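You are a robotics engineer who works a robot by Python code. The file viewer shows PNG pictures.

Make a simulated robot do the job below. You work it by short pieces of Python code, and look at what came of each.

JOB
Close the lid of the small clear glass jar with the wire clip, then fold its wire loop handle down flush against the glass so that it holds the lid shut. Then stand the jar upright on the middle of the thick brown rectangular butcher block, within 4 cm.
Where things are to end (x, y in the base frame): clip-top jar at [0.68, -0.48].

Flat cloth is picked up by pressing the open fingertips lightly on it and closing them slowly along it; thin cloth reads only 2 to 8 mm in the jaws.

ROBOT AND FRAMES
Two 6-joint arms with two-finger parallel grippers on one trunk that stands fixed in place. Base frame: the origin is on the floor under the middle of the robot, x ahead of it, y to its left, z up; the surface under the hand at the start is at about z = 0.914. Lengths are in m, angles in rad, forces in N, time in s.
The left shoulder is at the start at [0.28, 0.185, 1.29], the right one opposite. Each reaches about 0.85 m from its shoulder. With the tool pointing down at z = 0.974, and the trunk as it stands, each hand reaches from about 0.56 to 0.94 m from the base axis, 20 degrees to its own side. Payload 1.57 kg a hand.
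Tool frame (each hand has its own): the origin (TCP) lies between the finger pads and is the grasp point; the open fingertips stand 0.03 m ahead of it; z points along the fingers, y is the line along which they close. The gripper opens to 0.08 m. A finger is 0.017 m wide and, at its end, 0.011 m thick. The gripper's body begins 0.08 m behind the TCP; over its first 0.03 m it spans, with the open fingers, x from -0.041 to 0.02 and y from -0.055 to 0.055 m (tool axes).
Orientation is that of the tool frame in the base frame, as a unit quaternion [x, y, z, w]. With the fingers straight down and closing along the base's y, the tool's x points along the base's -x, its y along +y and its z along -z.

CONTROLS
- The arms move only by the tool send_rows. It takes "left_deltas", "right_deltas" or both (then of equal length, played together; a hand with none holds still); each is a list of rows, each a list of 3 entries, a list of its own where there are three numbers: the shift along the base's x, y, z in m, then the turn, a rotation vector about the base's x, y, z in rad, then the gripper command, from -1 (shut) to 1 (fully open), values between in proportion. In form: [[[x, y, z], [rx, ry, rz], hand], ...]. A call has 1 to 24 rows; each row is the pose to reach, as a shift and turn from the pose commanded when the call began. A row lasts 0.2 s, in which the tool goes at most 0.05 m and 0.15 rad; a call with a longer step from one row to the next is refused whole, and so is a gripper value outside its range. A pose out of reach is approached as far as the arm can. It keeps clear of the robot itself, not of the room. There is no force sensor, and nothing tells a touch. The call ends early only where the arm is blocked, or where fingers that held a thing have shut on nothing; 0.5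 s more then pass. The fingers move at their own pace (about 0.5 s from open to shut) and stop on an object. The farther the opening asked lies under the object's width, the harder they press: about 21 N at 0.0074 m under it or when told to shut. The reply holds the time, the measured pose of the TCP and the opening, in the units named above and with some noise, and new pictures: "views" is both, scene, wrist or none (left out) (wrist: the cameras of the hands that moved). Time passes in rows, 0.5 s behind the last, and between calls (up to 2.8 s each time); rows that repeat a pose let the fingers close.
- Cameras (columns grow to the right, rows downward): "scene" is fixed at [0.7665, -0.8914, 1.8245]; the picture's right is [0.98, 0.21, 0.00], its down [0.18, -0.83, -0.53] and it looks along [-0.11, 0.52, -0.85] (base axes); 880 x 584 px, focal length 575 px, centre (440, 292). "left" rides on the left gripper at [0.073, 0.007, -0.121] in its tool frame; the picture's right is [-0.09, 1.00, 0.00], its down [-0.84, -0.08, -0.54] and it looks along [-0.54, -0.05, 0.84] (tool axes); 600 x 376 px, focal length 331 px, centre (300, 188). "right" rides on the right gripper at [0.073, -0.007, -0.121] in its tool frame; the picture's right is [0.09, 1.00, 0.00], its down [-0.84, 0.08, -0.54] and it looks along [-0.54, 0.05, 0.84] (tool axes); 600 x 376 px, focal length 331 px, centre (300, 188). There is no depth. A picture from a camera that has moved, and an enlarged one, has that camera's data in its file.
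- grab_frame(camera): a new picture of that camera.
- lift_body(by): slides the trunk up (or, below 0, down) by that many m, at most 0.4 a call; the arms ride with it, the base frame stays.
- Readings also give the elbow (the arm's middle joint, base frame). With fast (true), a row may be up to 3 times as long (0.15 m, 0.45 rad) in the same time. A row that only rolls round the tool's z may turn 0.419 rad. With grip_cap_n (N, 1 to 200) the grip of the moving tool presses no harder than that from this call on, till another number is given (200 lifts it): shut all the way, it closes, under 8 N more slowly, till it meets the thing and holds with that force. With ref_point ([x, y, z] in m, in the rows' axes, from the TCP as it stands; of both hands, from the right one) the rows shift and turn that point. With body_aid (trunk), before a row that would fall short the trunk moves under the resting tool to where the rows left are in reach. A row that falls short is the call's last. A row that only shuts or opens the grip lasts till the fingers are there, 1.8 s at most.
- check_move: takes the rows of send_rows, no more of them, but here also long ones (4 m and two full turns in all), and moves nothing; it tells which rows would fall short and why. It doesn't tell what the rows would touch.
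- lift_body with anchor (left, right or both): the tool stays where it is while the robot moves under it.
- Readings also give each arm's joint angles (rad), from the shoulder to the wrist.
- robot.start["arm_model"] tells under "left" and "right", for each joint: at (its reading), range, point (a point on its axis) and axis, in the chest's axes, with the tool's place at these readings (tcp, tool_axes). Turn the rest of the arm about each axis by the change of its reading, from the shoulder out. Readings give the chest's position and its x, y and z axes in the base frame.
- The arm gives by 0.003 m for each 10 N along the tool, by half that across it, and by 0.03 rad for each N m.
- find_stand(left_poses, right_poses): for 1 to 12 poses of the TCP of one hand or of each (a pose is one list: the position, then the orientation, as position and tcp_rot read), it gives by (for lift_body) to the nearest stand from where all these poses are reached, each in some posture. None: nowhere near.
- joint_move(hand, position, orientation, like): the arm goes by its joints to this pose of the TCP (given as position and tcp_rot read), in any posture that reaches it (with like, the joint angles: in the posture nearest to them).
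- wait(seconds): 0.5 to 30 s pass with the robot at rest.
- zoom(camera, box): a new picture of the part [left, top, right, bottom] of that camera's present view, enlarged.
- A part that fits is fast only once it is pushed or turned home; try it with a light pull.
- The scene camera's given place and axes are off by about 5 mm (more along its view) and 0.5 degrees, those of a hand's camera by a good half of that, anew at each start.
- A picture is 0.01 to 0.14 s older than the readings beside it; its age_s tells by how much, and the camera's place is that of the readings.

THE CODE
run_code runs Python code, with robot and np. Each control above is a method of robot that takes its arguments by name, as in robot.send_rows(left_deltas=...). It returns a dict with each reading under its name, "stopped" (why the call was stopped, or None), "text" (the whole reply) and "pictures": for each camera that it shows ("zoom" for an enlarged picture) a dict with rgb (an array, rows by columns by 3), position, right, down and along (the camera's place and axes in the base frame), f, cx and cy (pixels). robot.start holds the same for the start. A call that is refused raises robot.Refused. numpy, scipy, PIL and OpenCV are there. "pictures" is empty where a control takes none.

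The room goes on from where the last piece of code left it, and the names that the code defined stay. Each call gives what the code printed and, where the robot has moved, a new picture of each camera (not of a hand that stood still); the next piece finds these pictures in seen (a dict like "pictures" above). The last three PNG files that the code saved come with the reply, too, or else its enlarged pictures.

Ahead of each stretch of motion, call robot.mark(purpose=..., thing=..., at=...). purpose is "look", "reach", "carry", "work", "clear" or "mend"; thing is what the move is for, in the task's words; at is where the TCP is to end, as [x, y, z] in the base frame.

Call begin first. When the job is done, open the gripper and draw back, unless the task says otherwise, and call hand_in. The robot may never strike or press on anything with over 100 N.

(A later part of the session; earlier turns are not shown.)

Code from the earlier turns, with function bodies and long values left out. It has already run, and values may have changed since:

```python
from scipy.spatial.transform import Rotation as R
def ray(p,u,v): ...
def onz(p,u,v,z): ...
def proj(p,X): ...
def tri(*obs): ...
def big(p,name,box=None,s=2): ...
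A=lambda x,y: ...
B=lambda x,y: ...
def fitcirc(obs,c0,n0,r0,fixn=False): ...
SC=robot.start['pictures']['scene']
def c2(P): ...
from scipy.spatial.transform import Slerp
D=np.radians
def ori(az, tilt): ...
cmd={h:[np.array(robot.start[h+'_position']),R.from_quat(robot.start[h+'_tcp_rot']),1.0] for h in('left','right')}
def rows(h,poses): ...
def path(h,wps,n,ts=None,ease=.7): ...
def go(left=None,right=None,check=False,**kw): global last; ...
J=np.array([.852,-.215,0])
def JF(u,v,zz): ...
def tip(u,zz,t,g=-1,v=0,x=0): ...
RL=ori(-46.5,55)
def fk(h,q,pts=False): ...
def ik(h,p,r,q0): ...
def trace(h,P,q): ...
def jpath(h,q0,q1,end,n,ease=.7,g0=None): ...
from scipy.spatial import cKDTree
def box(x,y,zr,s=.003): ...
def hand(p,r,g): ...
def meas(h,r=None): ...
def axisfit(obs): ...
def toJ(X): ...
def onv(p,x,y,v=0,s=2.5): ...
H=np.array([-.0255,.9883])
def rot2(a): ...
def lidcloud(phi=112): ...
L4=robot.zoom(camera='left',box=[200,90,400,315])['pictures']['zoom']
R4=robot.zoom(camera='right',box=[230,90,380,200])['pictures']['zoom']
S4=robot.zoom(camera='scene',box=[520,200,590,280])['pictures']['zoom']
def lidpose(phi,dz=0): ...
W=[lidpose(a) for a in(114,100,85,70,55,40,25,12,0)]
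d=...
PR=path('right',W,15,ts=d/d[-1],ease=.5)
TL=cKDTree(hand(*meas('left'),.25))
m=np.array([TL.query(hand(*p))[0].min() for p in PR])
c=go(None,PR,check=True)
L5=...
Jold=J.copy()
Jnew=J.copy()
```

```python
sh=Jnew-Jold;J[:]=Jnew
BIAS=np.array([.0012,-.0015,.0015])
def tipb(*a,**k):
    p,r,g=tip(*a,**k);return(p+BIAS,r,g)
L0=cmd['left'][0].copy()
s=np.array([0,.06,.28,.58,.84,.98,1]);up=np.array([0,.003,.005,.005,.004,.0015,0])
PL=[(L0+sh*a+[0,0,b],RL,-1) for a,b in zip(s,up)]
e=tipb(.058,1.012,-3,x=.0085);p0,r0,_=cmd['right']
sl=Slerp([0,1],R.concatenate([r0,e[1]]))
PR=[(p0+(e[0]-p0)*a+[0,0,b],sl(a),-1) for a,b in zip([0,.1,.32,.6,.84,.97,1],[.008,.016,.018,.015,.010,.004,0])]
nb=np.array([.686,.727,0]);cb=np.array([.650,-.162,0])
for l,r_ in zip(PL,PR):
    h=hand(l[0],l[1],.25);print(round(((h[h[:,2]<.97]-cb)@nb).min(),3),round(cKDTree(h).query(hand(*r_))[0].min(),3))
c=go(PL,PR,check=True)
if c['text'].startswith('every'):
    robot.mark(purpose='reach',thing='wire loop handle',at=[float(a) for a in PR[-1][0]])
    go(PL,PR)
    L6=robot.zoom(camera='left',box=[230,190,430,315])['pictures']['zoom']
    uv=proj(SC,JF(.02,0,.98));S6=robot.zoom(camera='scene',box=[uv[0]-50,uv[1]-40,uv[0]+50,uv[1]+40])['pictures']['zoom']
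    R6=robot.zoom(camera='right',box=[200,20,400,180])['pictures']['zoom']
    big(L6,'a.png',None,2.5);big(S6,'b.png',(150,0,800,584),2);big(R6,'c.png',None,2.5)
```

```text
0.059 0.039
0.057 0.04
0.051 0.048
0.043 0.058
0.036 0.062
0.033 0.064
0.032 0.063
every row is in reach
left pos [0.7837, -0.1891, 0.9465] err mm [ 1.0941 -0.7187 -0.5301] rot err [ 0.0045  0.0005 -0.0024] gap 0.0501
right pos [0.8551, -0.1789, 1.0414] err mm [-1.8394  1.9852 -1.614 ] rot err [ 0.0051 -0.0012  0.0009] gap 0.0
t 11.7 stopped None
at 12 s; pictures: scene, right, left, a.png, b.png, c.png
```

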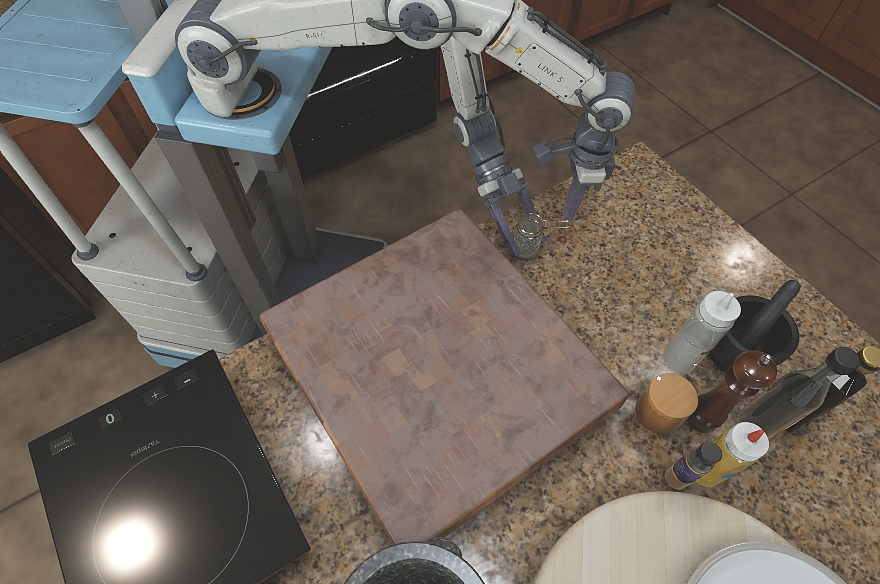

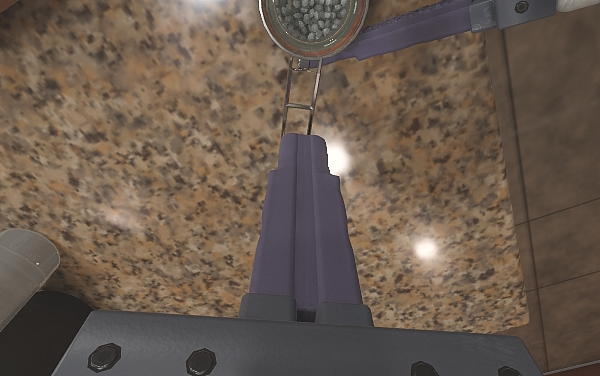

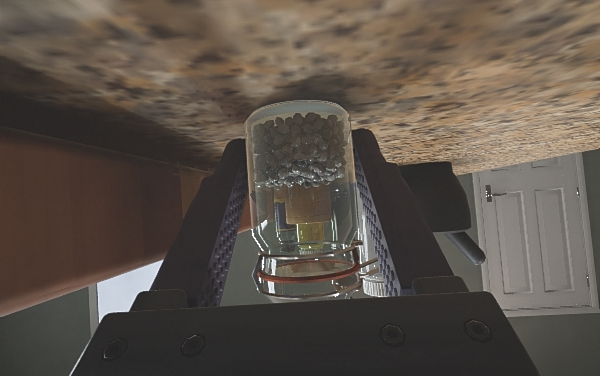

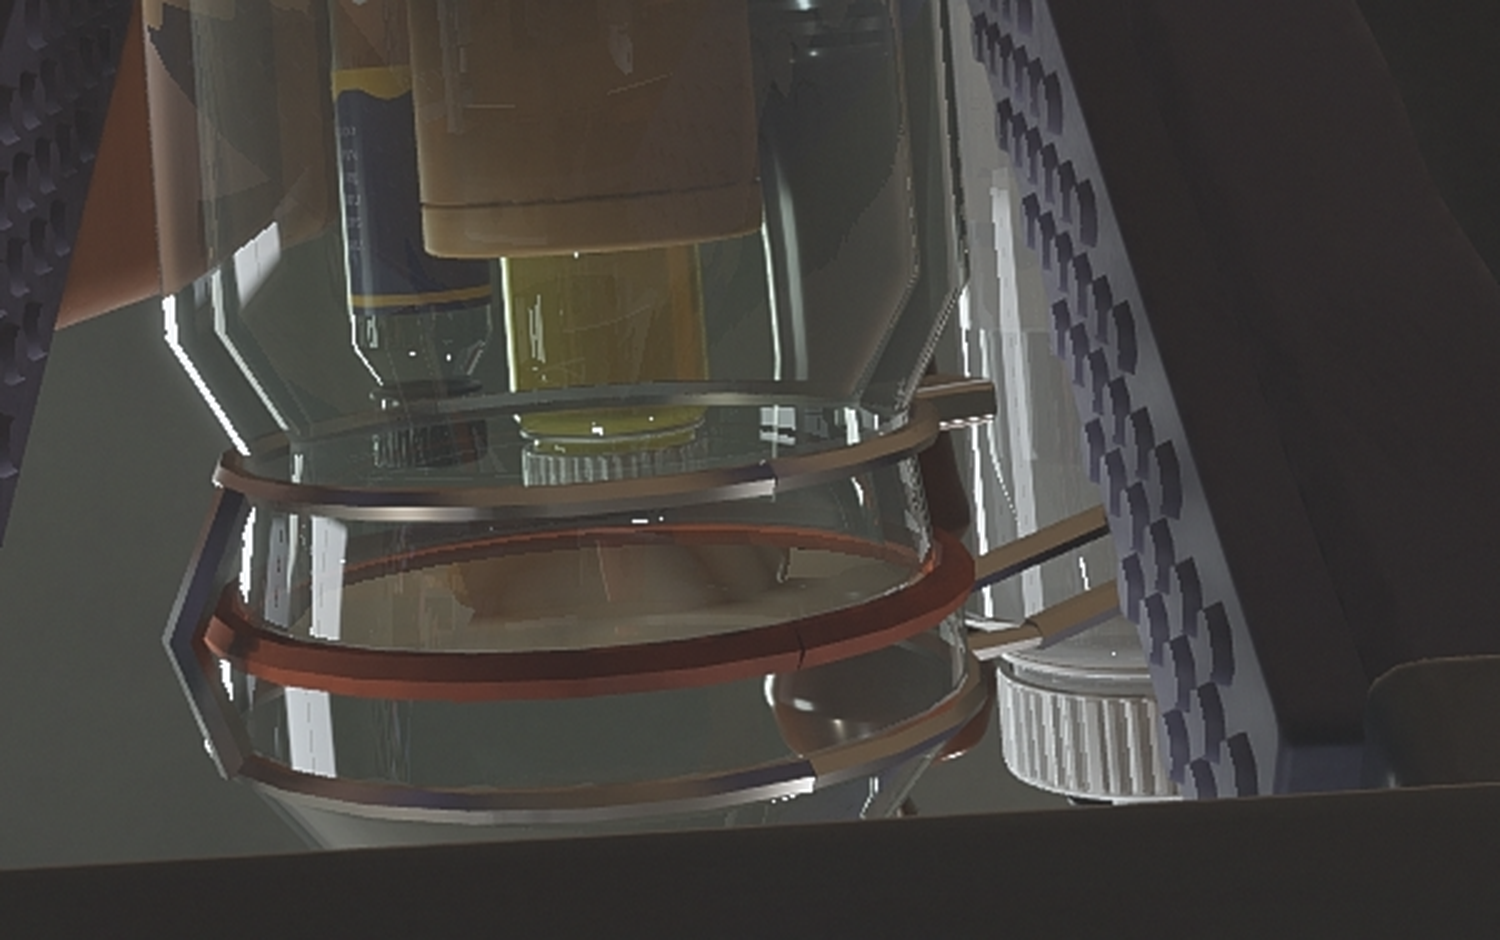

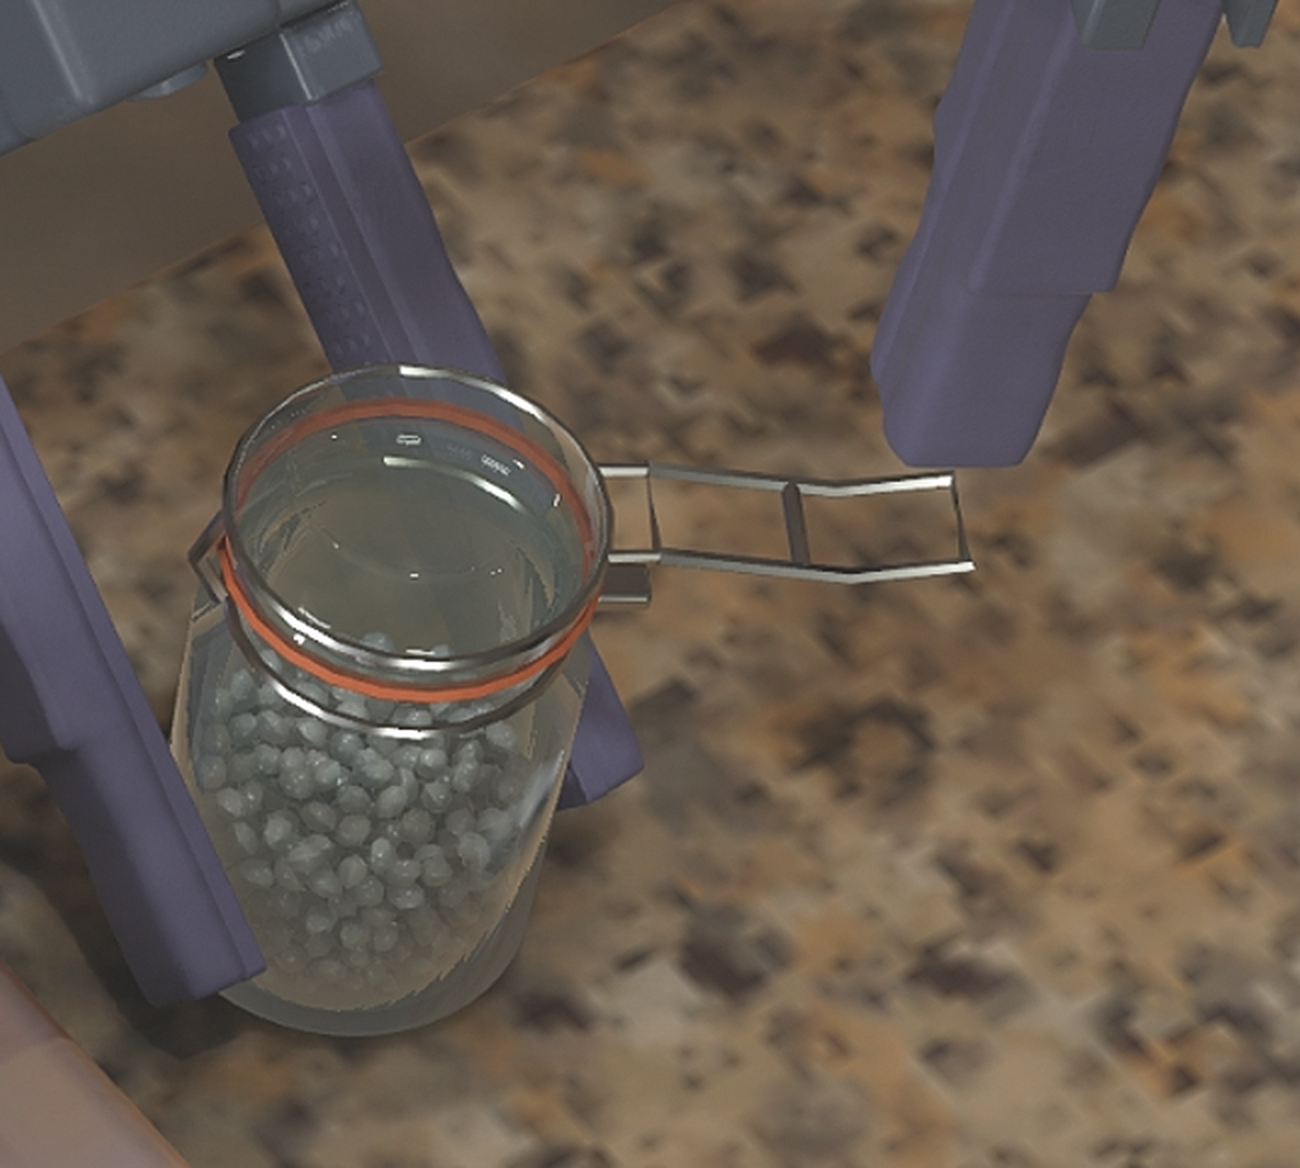

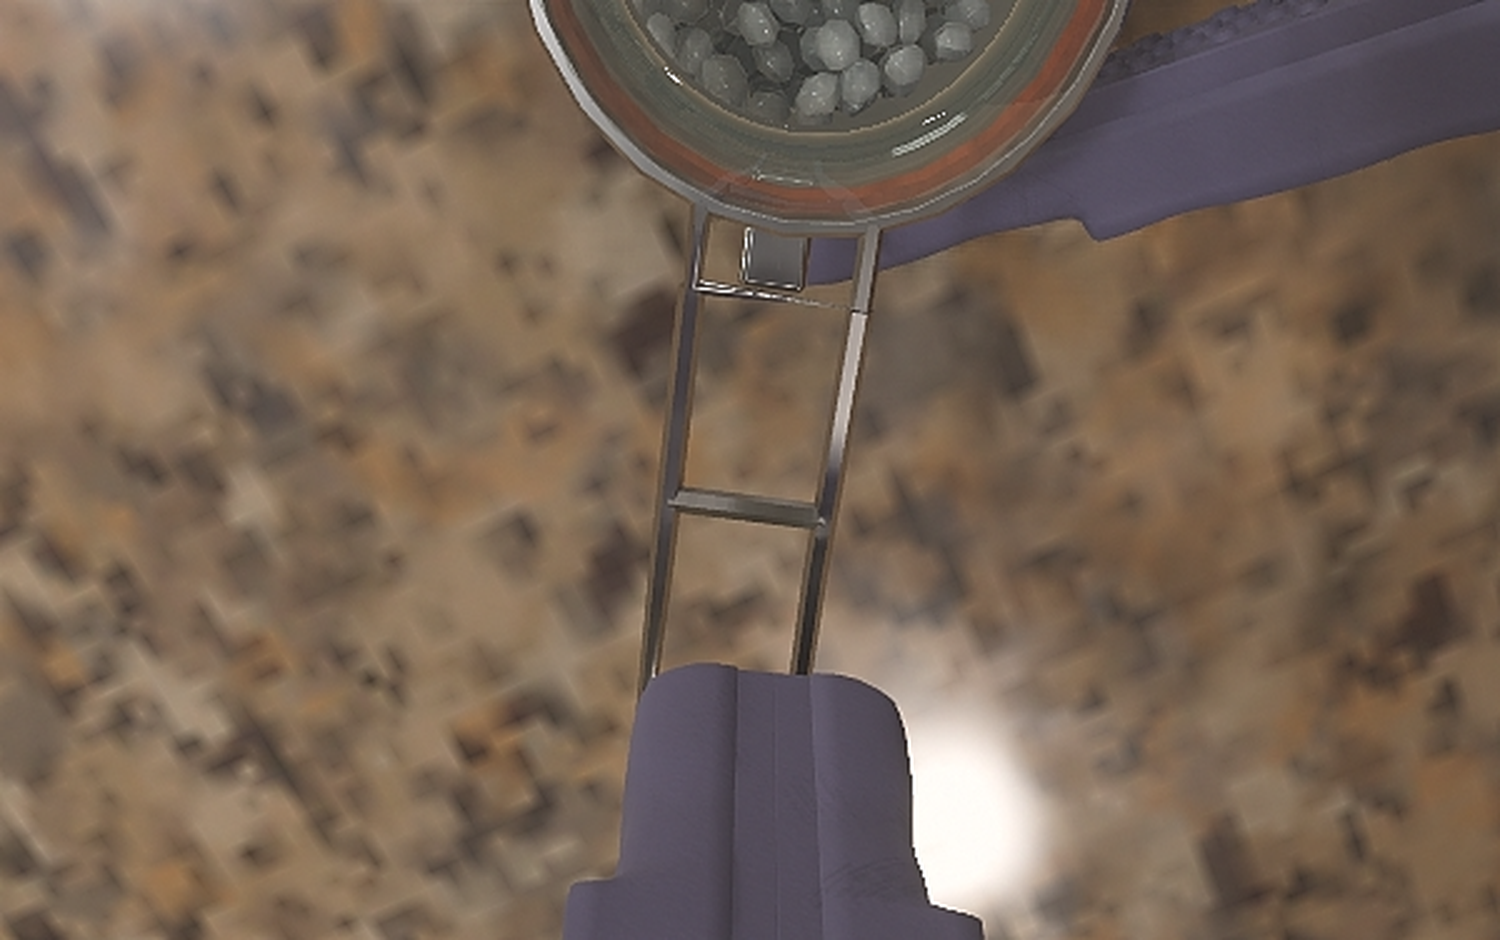

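```python
J[:2]=[.7936,-.1982]
pr,rr=meas('right');pl,rl=meas('left')
E=pr+rr.apply([.0085,0,.03]);print('E',toJ(E),proj(R6,E)*2.5,'obs 774 672')
off=np.array([774,672-8])-proj(R6,E)*2.5
for n,x,y,zz in[('pivot',777,299,.995),('cross',745,510,.992),('wire',727,670,.992),('catch tip',772,288,.981)]:
    print(n,toJ(onz(R6,x/2.5,y/2.5,zz)),toJ(onz(R6,(x-off[0])/2.5,(y-off[1])/2.5,zz)))
Pv=np.array([.0295,.9945])
def fold(a,rho,t):
    q=Pv+rho*np.array([np.cos(D(a)),-np.sin(D(a))]);return q[0],q[1],t
FW=[fold(0,.030,-4),fold(20,.032,-6),fold(40,.0345,-8),fold(60,.038,-11),fold(78,.041,-13),fold(93,.042,-14)]
print(np.array(FW))
BIAS=np.array([.0016,-.0018,.0016])
W=[tipb(u,zz,t,x=.0085) for u,zz,t in FW]
TL=cKDTree(hand(pl,rl,.25))
print([round(TL.query(hand(p-BIAS,r,g))[0].min(),4) for p,r,g in W])
go(None,W,check=True);trace('right',W,last['right_joint angles'])
```

```text
E [0.0544 0.0029 1.0119] [763.0478 640.5592] obs 774 672
pivot [0.0302 0.002  0.995 ] [0.0284 0.0009 0.995 ]
cross [0.0493 0.001  0.992 ] [ 0.0472 -0.0001  0.992 ]
wire [0.0647 0.0007 0.992 ] [ 0.0625 -0.0005  0.992 ]
catch tip [0.0318 0.002  0.981 ] [0.0299 0.0008 0.981 ]
[[  0.0595   0.9945  -4.    ]
 [  0.0596   0.9836  -6.    ]
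 [  0.0559   0.9723  -8.    ]
 [  0.0485   0.9616 -11.    ]
 [  0.038    0.9544 -13.    ]
 [  0.0273   0.9526 -14.    ]]
[np.float64(0.0505), np.float64(0.0441), np.float64(0.035), np.float64(0.0224), np.float64(0.0105), np.float64(0.0056)]
every row is in reach
[-0.01  1.26  0.    0.8  -0.02  1.15 -0.24] 0.0
[-0.02  1.34  0.    0.68 -0.03  1.23 -0.23] 0.0
[-0.02  1.4   0.    0.58 -0.03  1.29 -0.23] 0.0
[-0.02  1.5   0.    0.41 -0.05  1.41 -0.23] 0.0
[-0.02  1.51  0.    0.43 -0.05  1.42 -0.23] 0.0
[-0.02  1.45  0.    0.57 -0.06  1.36 -0.22] 0.0
at 12 s; pictures: scene
```

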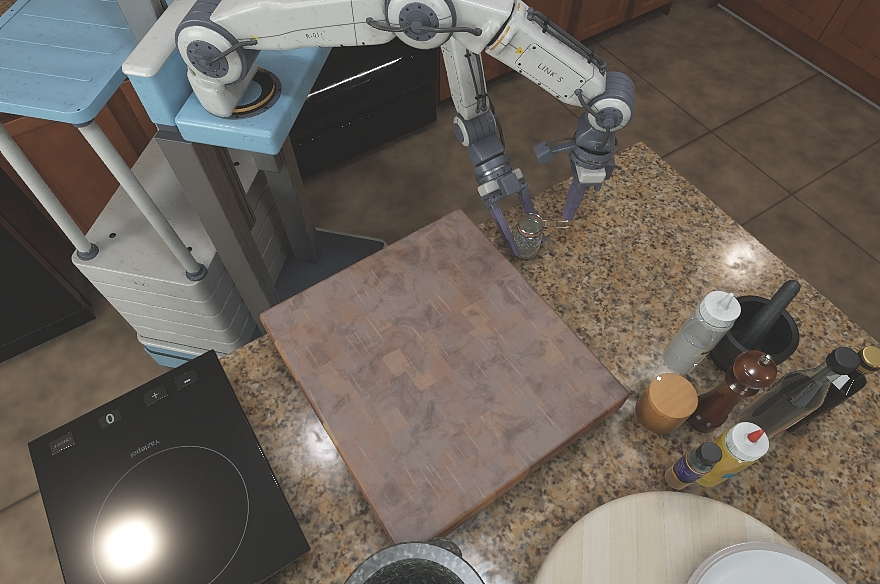

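```python
FW=[fold(0,.029,-3),fold(20,.031,-3.5),fold(40,.034,-4.5),fold(60,.0375,-6.5),fold(78,.0405,-9.5),fold(93,.0415,-13)]
W=[tipb(u,zz,t,x=.0085,v=-.0005) for u,zz,t in FW]
d=np.r_[0,np.cumsum(np.linalg.norm(np.diff([p+r.apply([0,0,.03]) for p,r,_ in [cmd['right']]+W],axis=0),axis=1))]
PR=path('right',W,14,ts=d/d[-1],ease=.6)
c=go(None,PR,check=True)
def look3():
    global L7,S7,R7
    L7=robot.zoom(camera='left',box=[230,175,430,300])['pictures']['zoom']
    uv=proj(SC,JF(.0,0,.965));S7=robot.zoom(camera='scene',box=[uv[0]-45,uv[1]-36,uv[0]+45,uv[1]+36])['pictures']['zoom']
    R7=robot.zoom(camera='right',box=[200,20,400,180])['pictures']['zoom']
    big(L7,'a.png',None,2.5);big(S7,'b.png',(150,0,800,584),2);big(R7,'c.png',None,2.5)
if c['text'].startswith('every'):
    robot.mark(purpose='work',thing='wire loop handle',at=[float(a) for a in PR[-1][0]])
    go(None,PR);pr,rr=meas('right');print(toJ(pr+rr.apply([.0085,0,.03])))
    look3()
```

```text
every row is in reach
left pos [0.7798, -0.1875, 0.9476] err mm [-2.8059  0.8813  0.5699] rot err [ 0.0059 -0.0031 -0.0035] gap 0.0501
right pos [0.8386, -0.1871, 0.9813] err mm [ 2.3552  2.4197 -0.6759] rot err [ 0.0025 -0.0084 -0.0016] gap 0.0
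t 14.9 stopped None
[ 0.0315 -0.0009  0.9539]
at 15 s; pictures: scene, right, a.png, b.png, c.png
```

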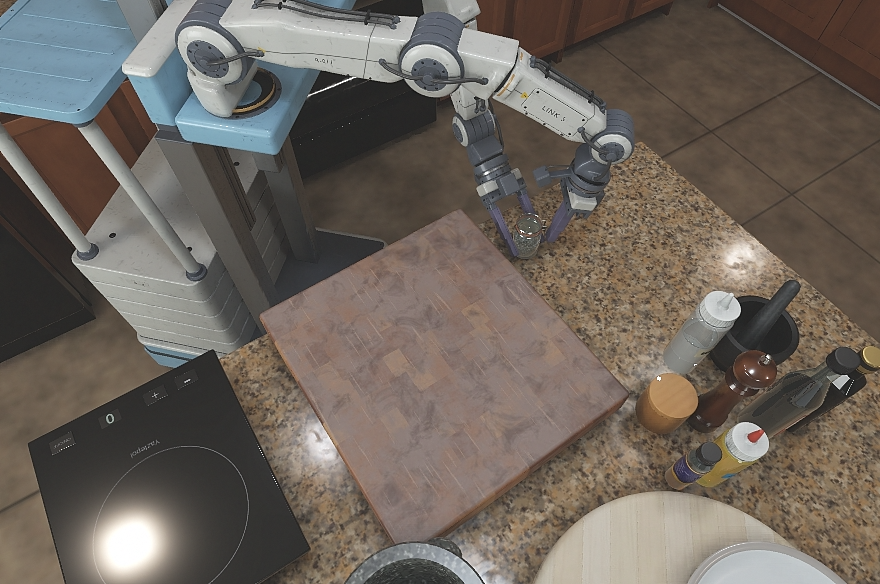

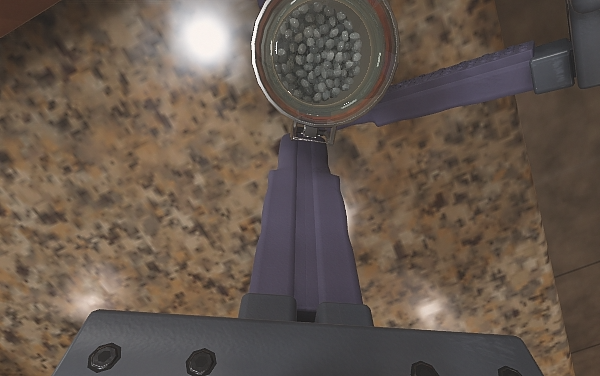

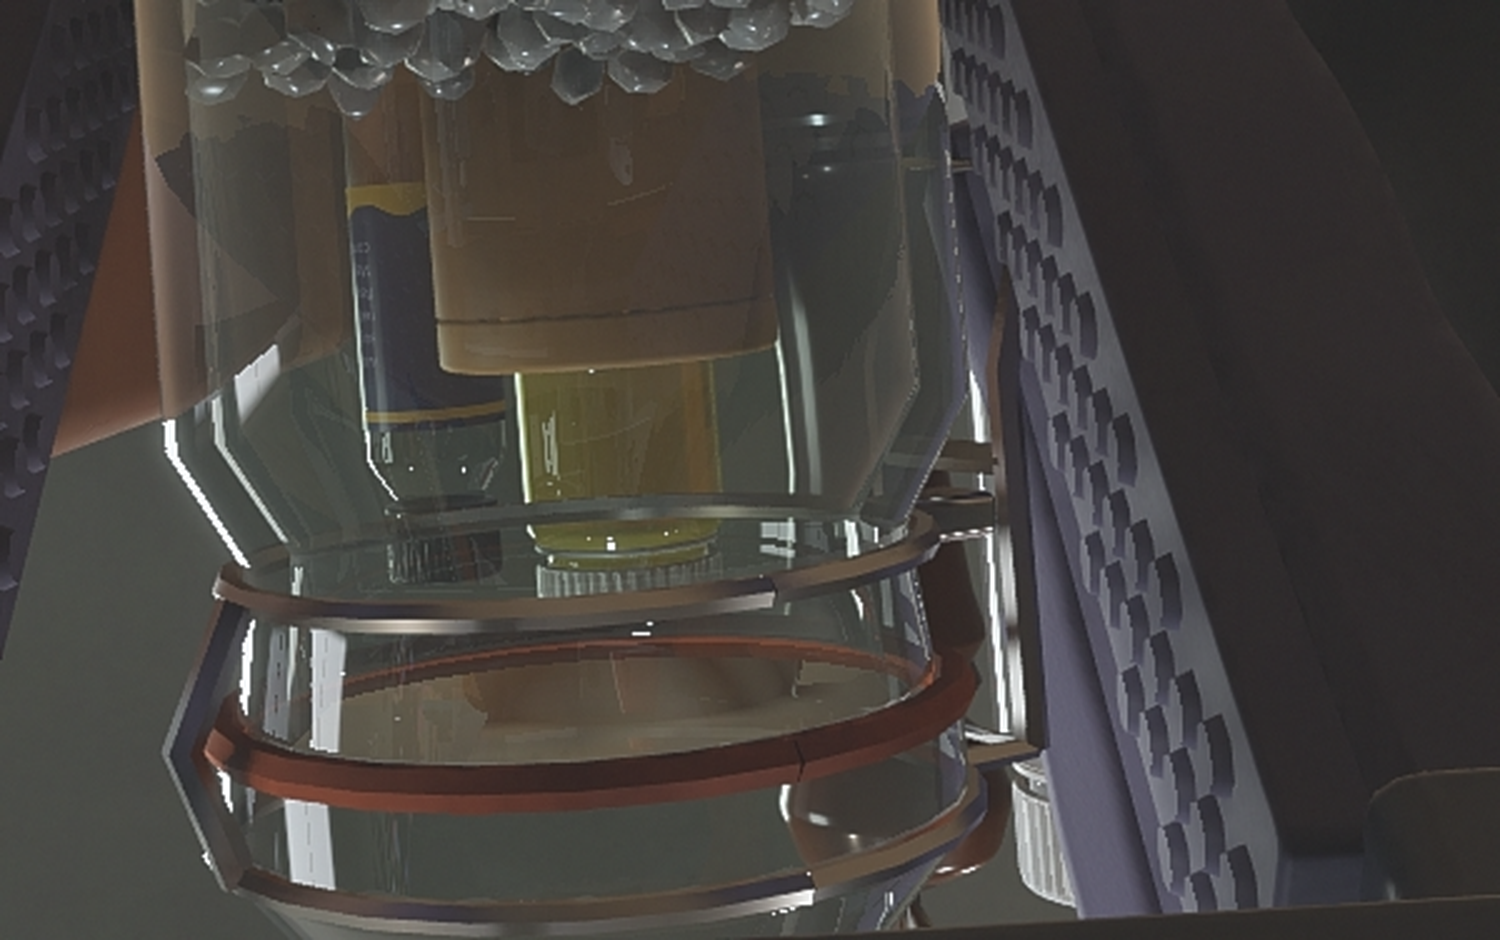

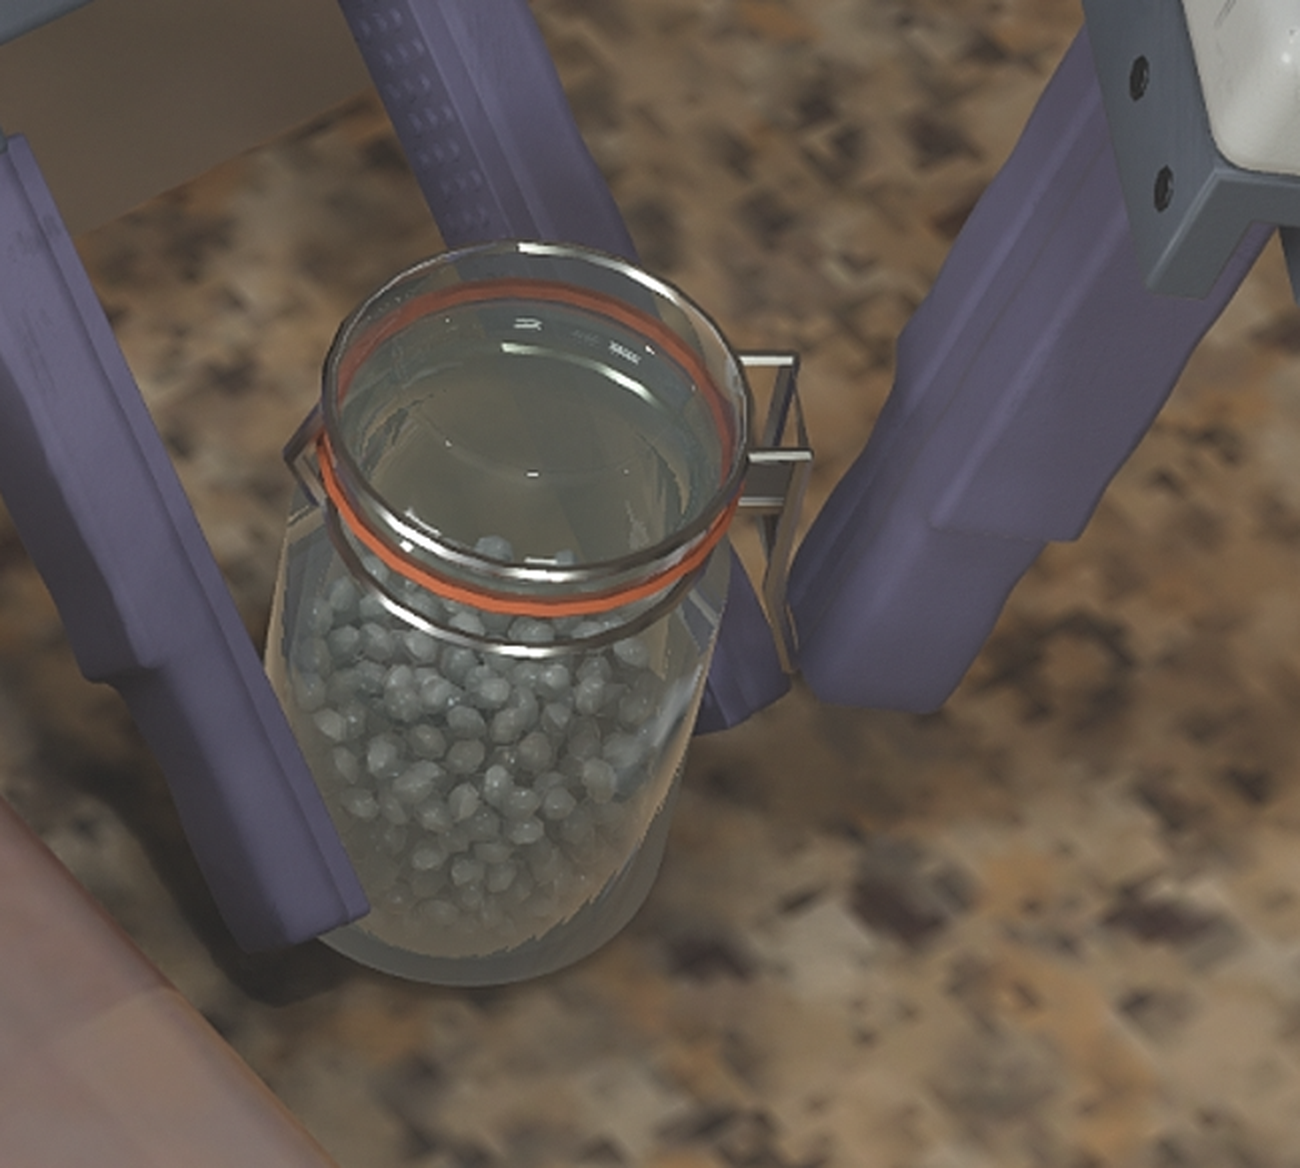

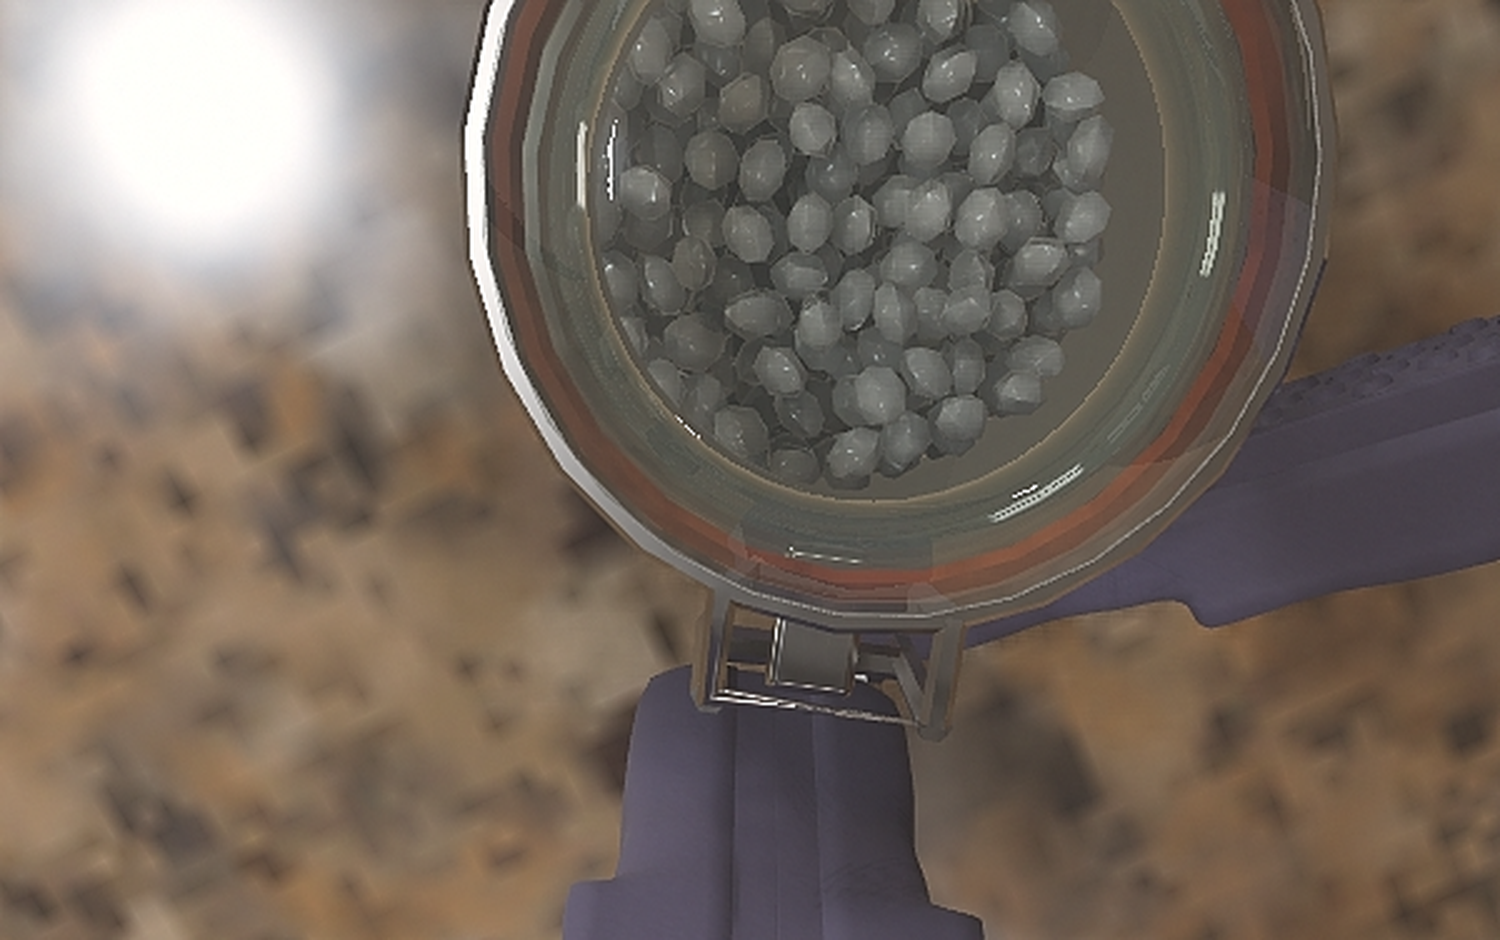

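```python
L7a=L7
print(onv(L7,1030,750,.007),onv(L7,1001,380,.007))
e=tipb(.0233,.9528,-13,x=.0085,v=0)
PR=path('right',[e],3)
robot.mark(purpose='work',thing='wire loop handle',at=[float(a) for a in e[0]])
go(None,PR);pr,rr=meas('right');print(toJ(pr+rr.apply([.0085,0,.03])))
look3()
```

```text
[0.0252 0.007  0.9943] [0.0255 0.007  0.9704]
left pos [0.7785, -0.1884, 0.9458] err mm [-4.1059 -0.0187 -1.2301] rot err [ 0.0056 -0.002  -0.0112] gap 0.0501
right pos [0.8366, -0.1877, 0.9817] err mm [ 4.3754  2.3793 -0.019 ] rot err [ 0.0033 -0.0143 -0.0016] gap 0.0
t 15.8 stopped None
[ 0.0296 -0.001   0.9542]
at 16 s; pictures: scene, a.png, b.png, c.png
```

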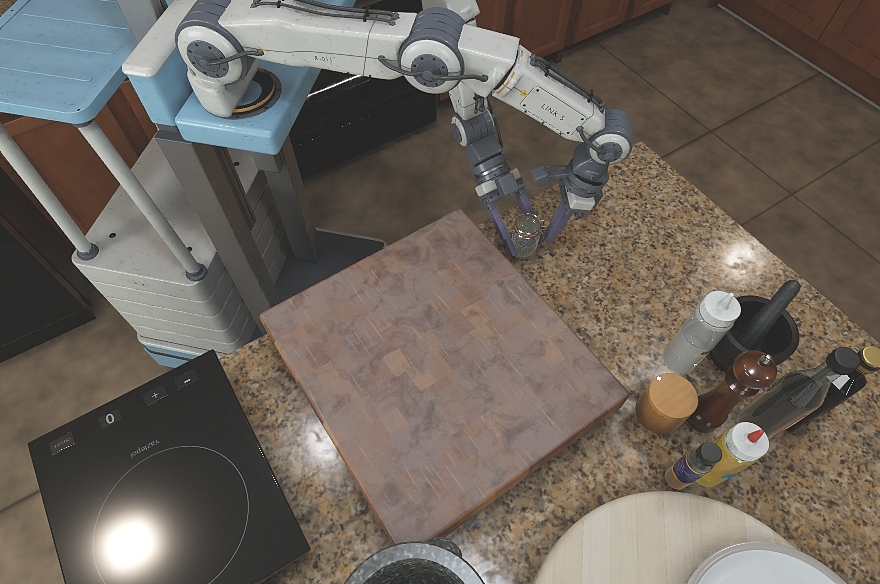

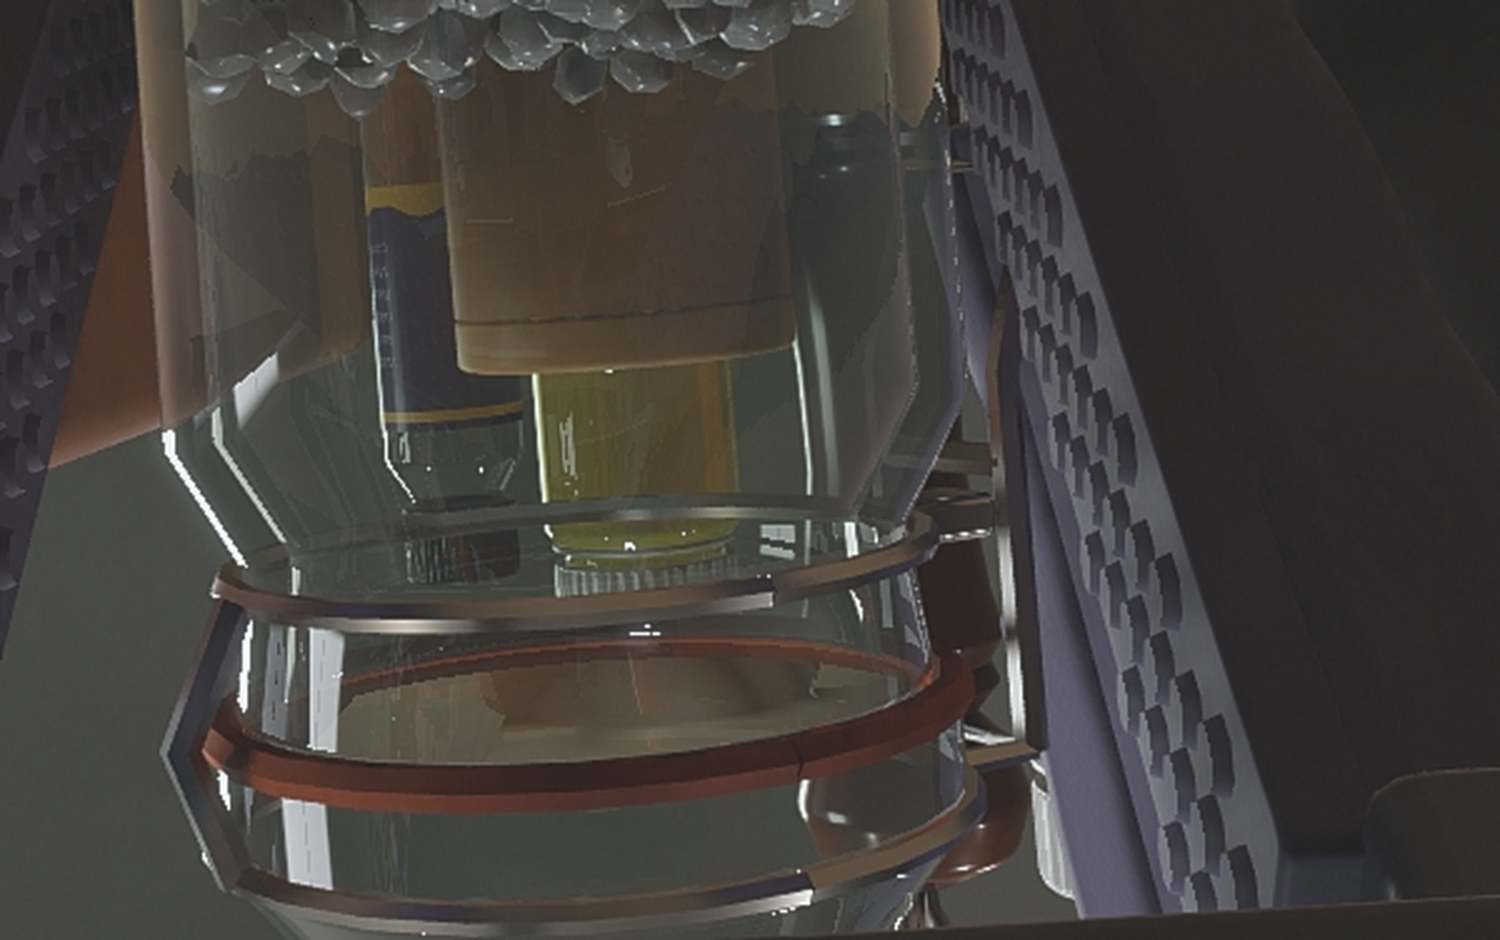

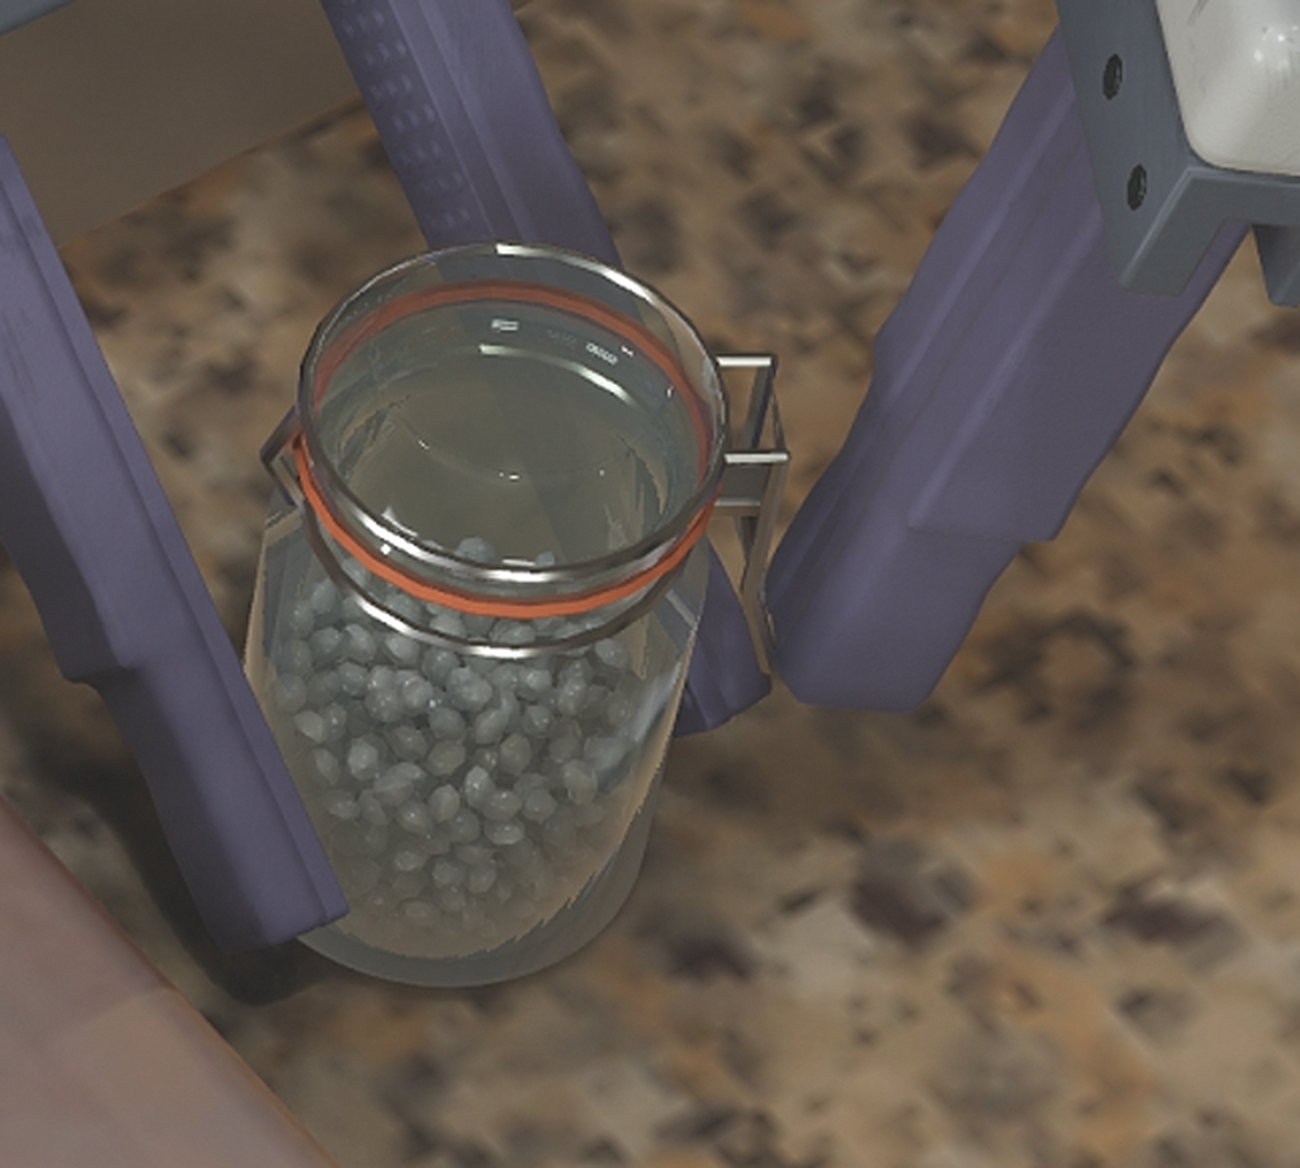

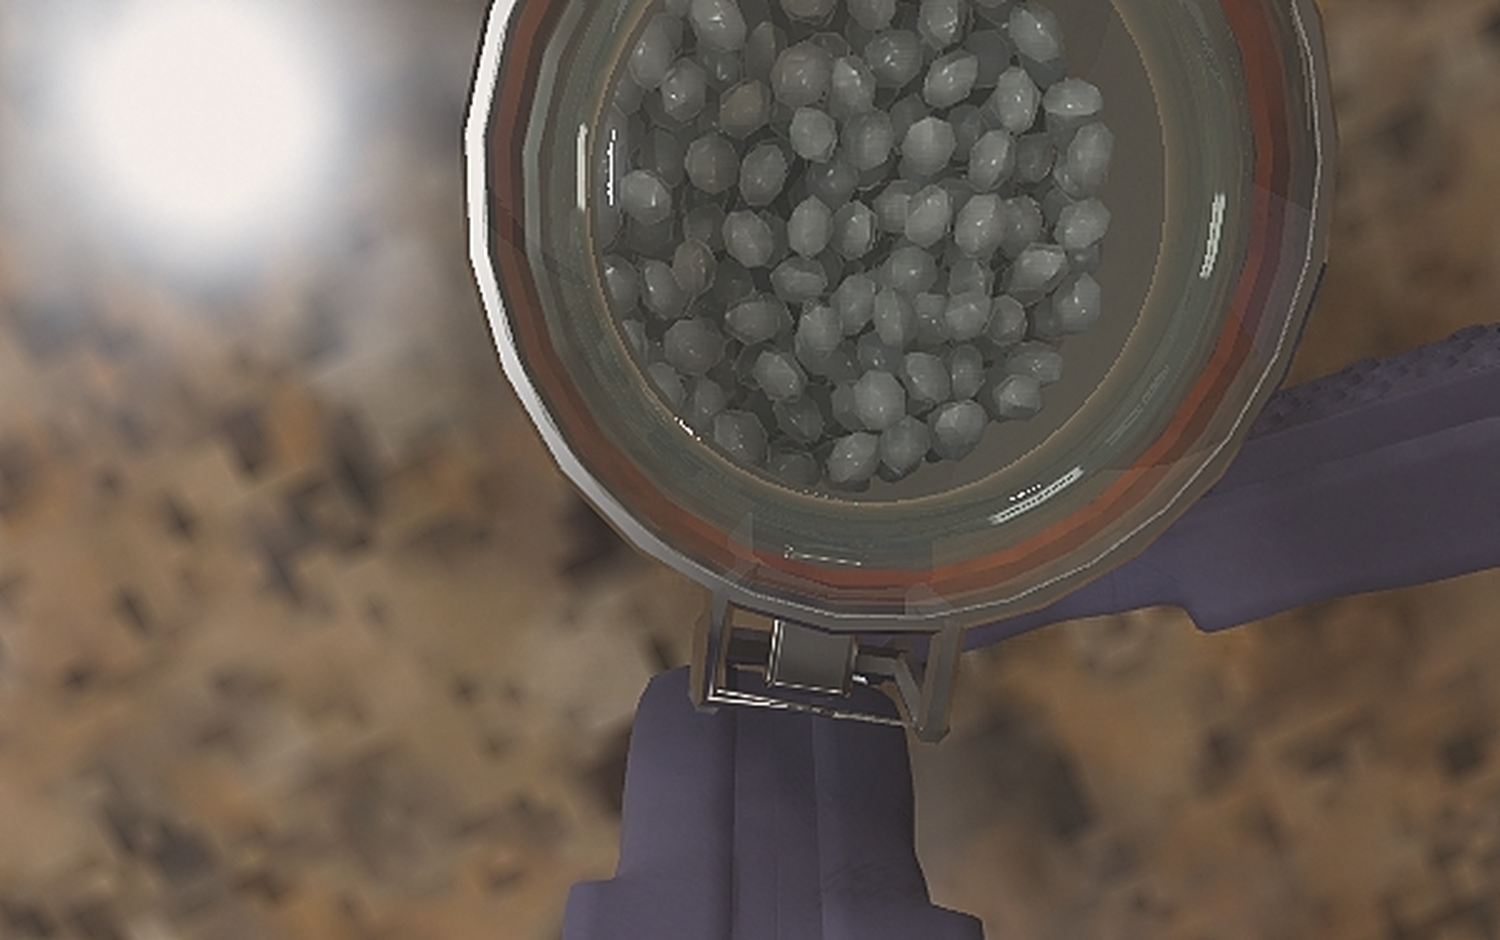

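```python
W=[tipb(.040,.957,-9,x=.0085,v=-.002),tipb(.046,.985,-5,x=.0085,v=-.025),tipb(.02,1.04,0,x=.0085,v=-.085)]
PR=path('right',W,8,ts=[0,.22,.52,1],ease=.6)
TL=cKDTree(hand(*meas('left'),.25))
jar=np.array([JF(*q) for q in box((-.03,.034),(-.026,.026),(.914,1.005)) if np.hypot(q[0],q[1])<.027 or abs(q[1])<.009])-[.004,0,0]
print([(round(TL.query(hand(*p))[0].min(),3),round(cKDTree(jar).query(hand(*p))[0].min(),3)) for p in PR])
c=go(None,PR,check=True)
if c['text'].startswith('every'):
    robot.mark(purpose='clear',thing='wire loop handle',at=[float(a) for a in PR[-1][0]])
    go(None,PR)
    L8=robot.zoom(camera='left',box=[230,175,430,300])['pictures']['zoom']
    uv=proj(SC,JF(.0,0,.965));S8=robot.zoom(camera='scene',box=[uv[0]-45,uv[1]-36,uv[0]+45,uv[1]+36])['pictures']['zoom']
    big(L8,'a.png',None,2.5);big(S8,'b.png',(150,0,800,584),2)
```

```text
[(np.float64(0.012), np.float64(0.002)), (np.float64(0.019), np.float64(0.01)), (np.float64(0.031), np.float64(0.016)), (np.float64(0.053), np.float64(0.019)), (np.float64(0.073), np.float64(0.026)), (np.float64(0.095), np.float64(0.04)), (np.float64(0.115), np.float64(0.053)), (np.float64(0.125), np.float64(0.065))]
every row is in reach
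left pos [0.7821, -0.1881, 0.9466] err mm [-0.5059  0.2813 -0.4301] rot err [ 0.0045  0.0005 -0.0024] gap 0.0501
right pos [0.8443, -0.272, 1.0723] err mm [-0.4285  2.7274  0.7   ] rot err [-0.0005  0.004   0.003 ] gap 0.0
t 17.9 stopped None
at 18 s; pictures: scene, right, left, a.png, b.png
```

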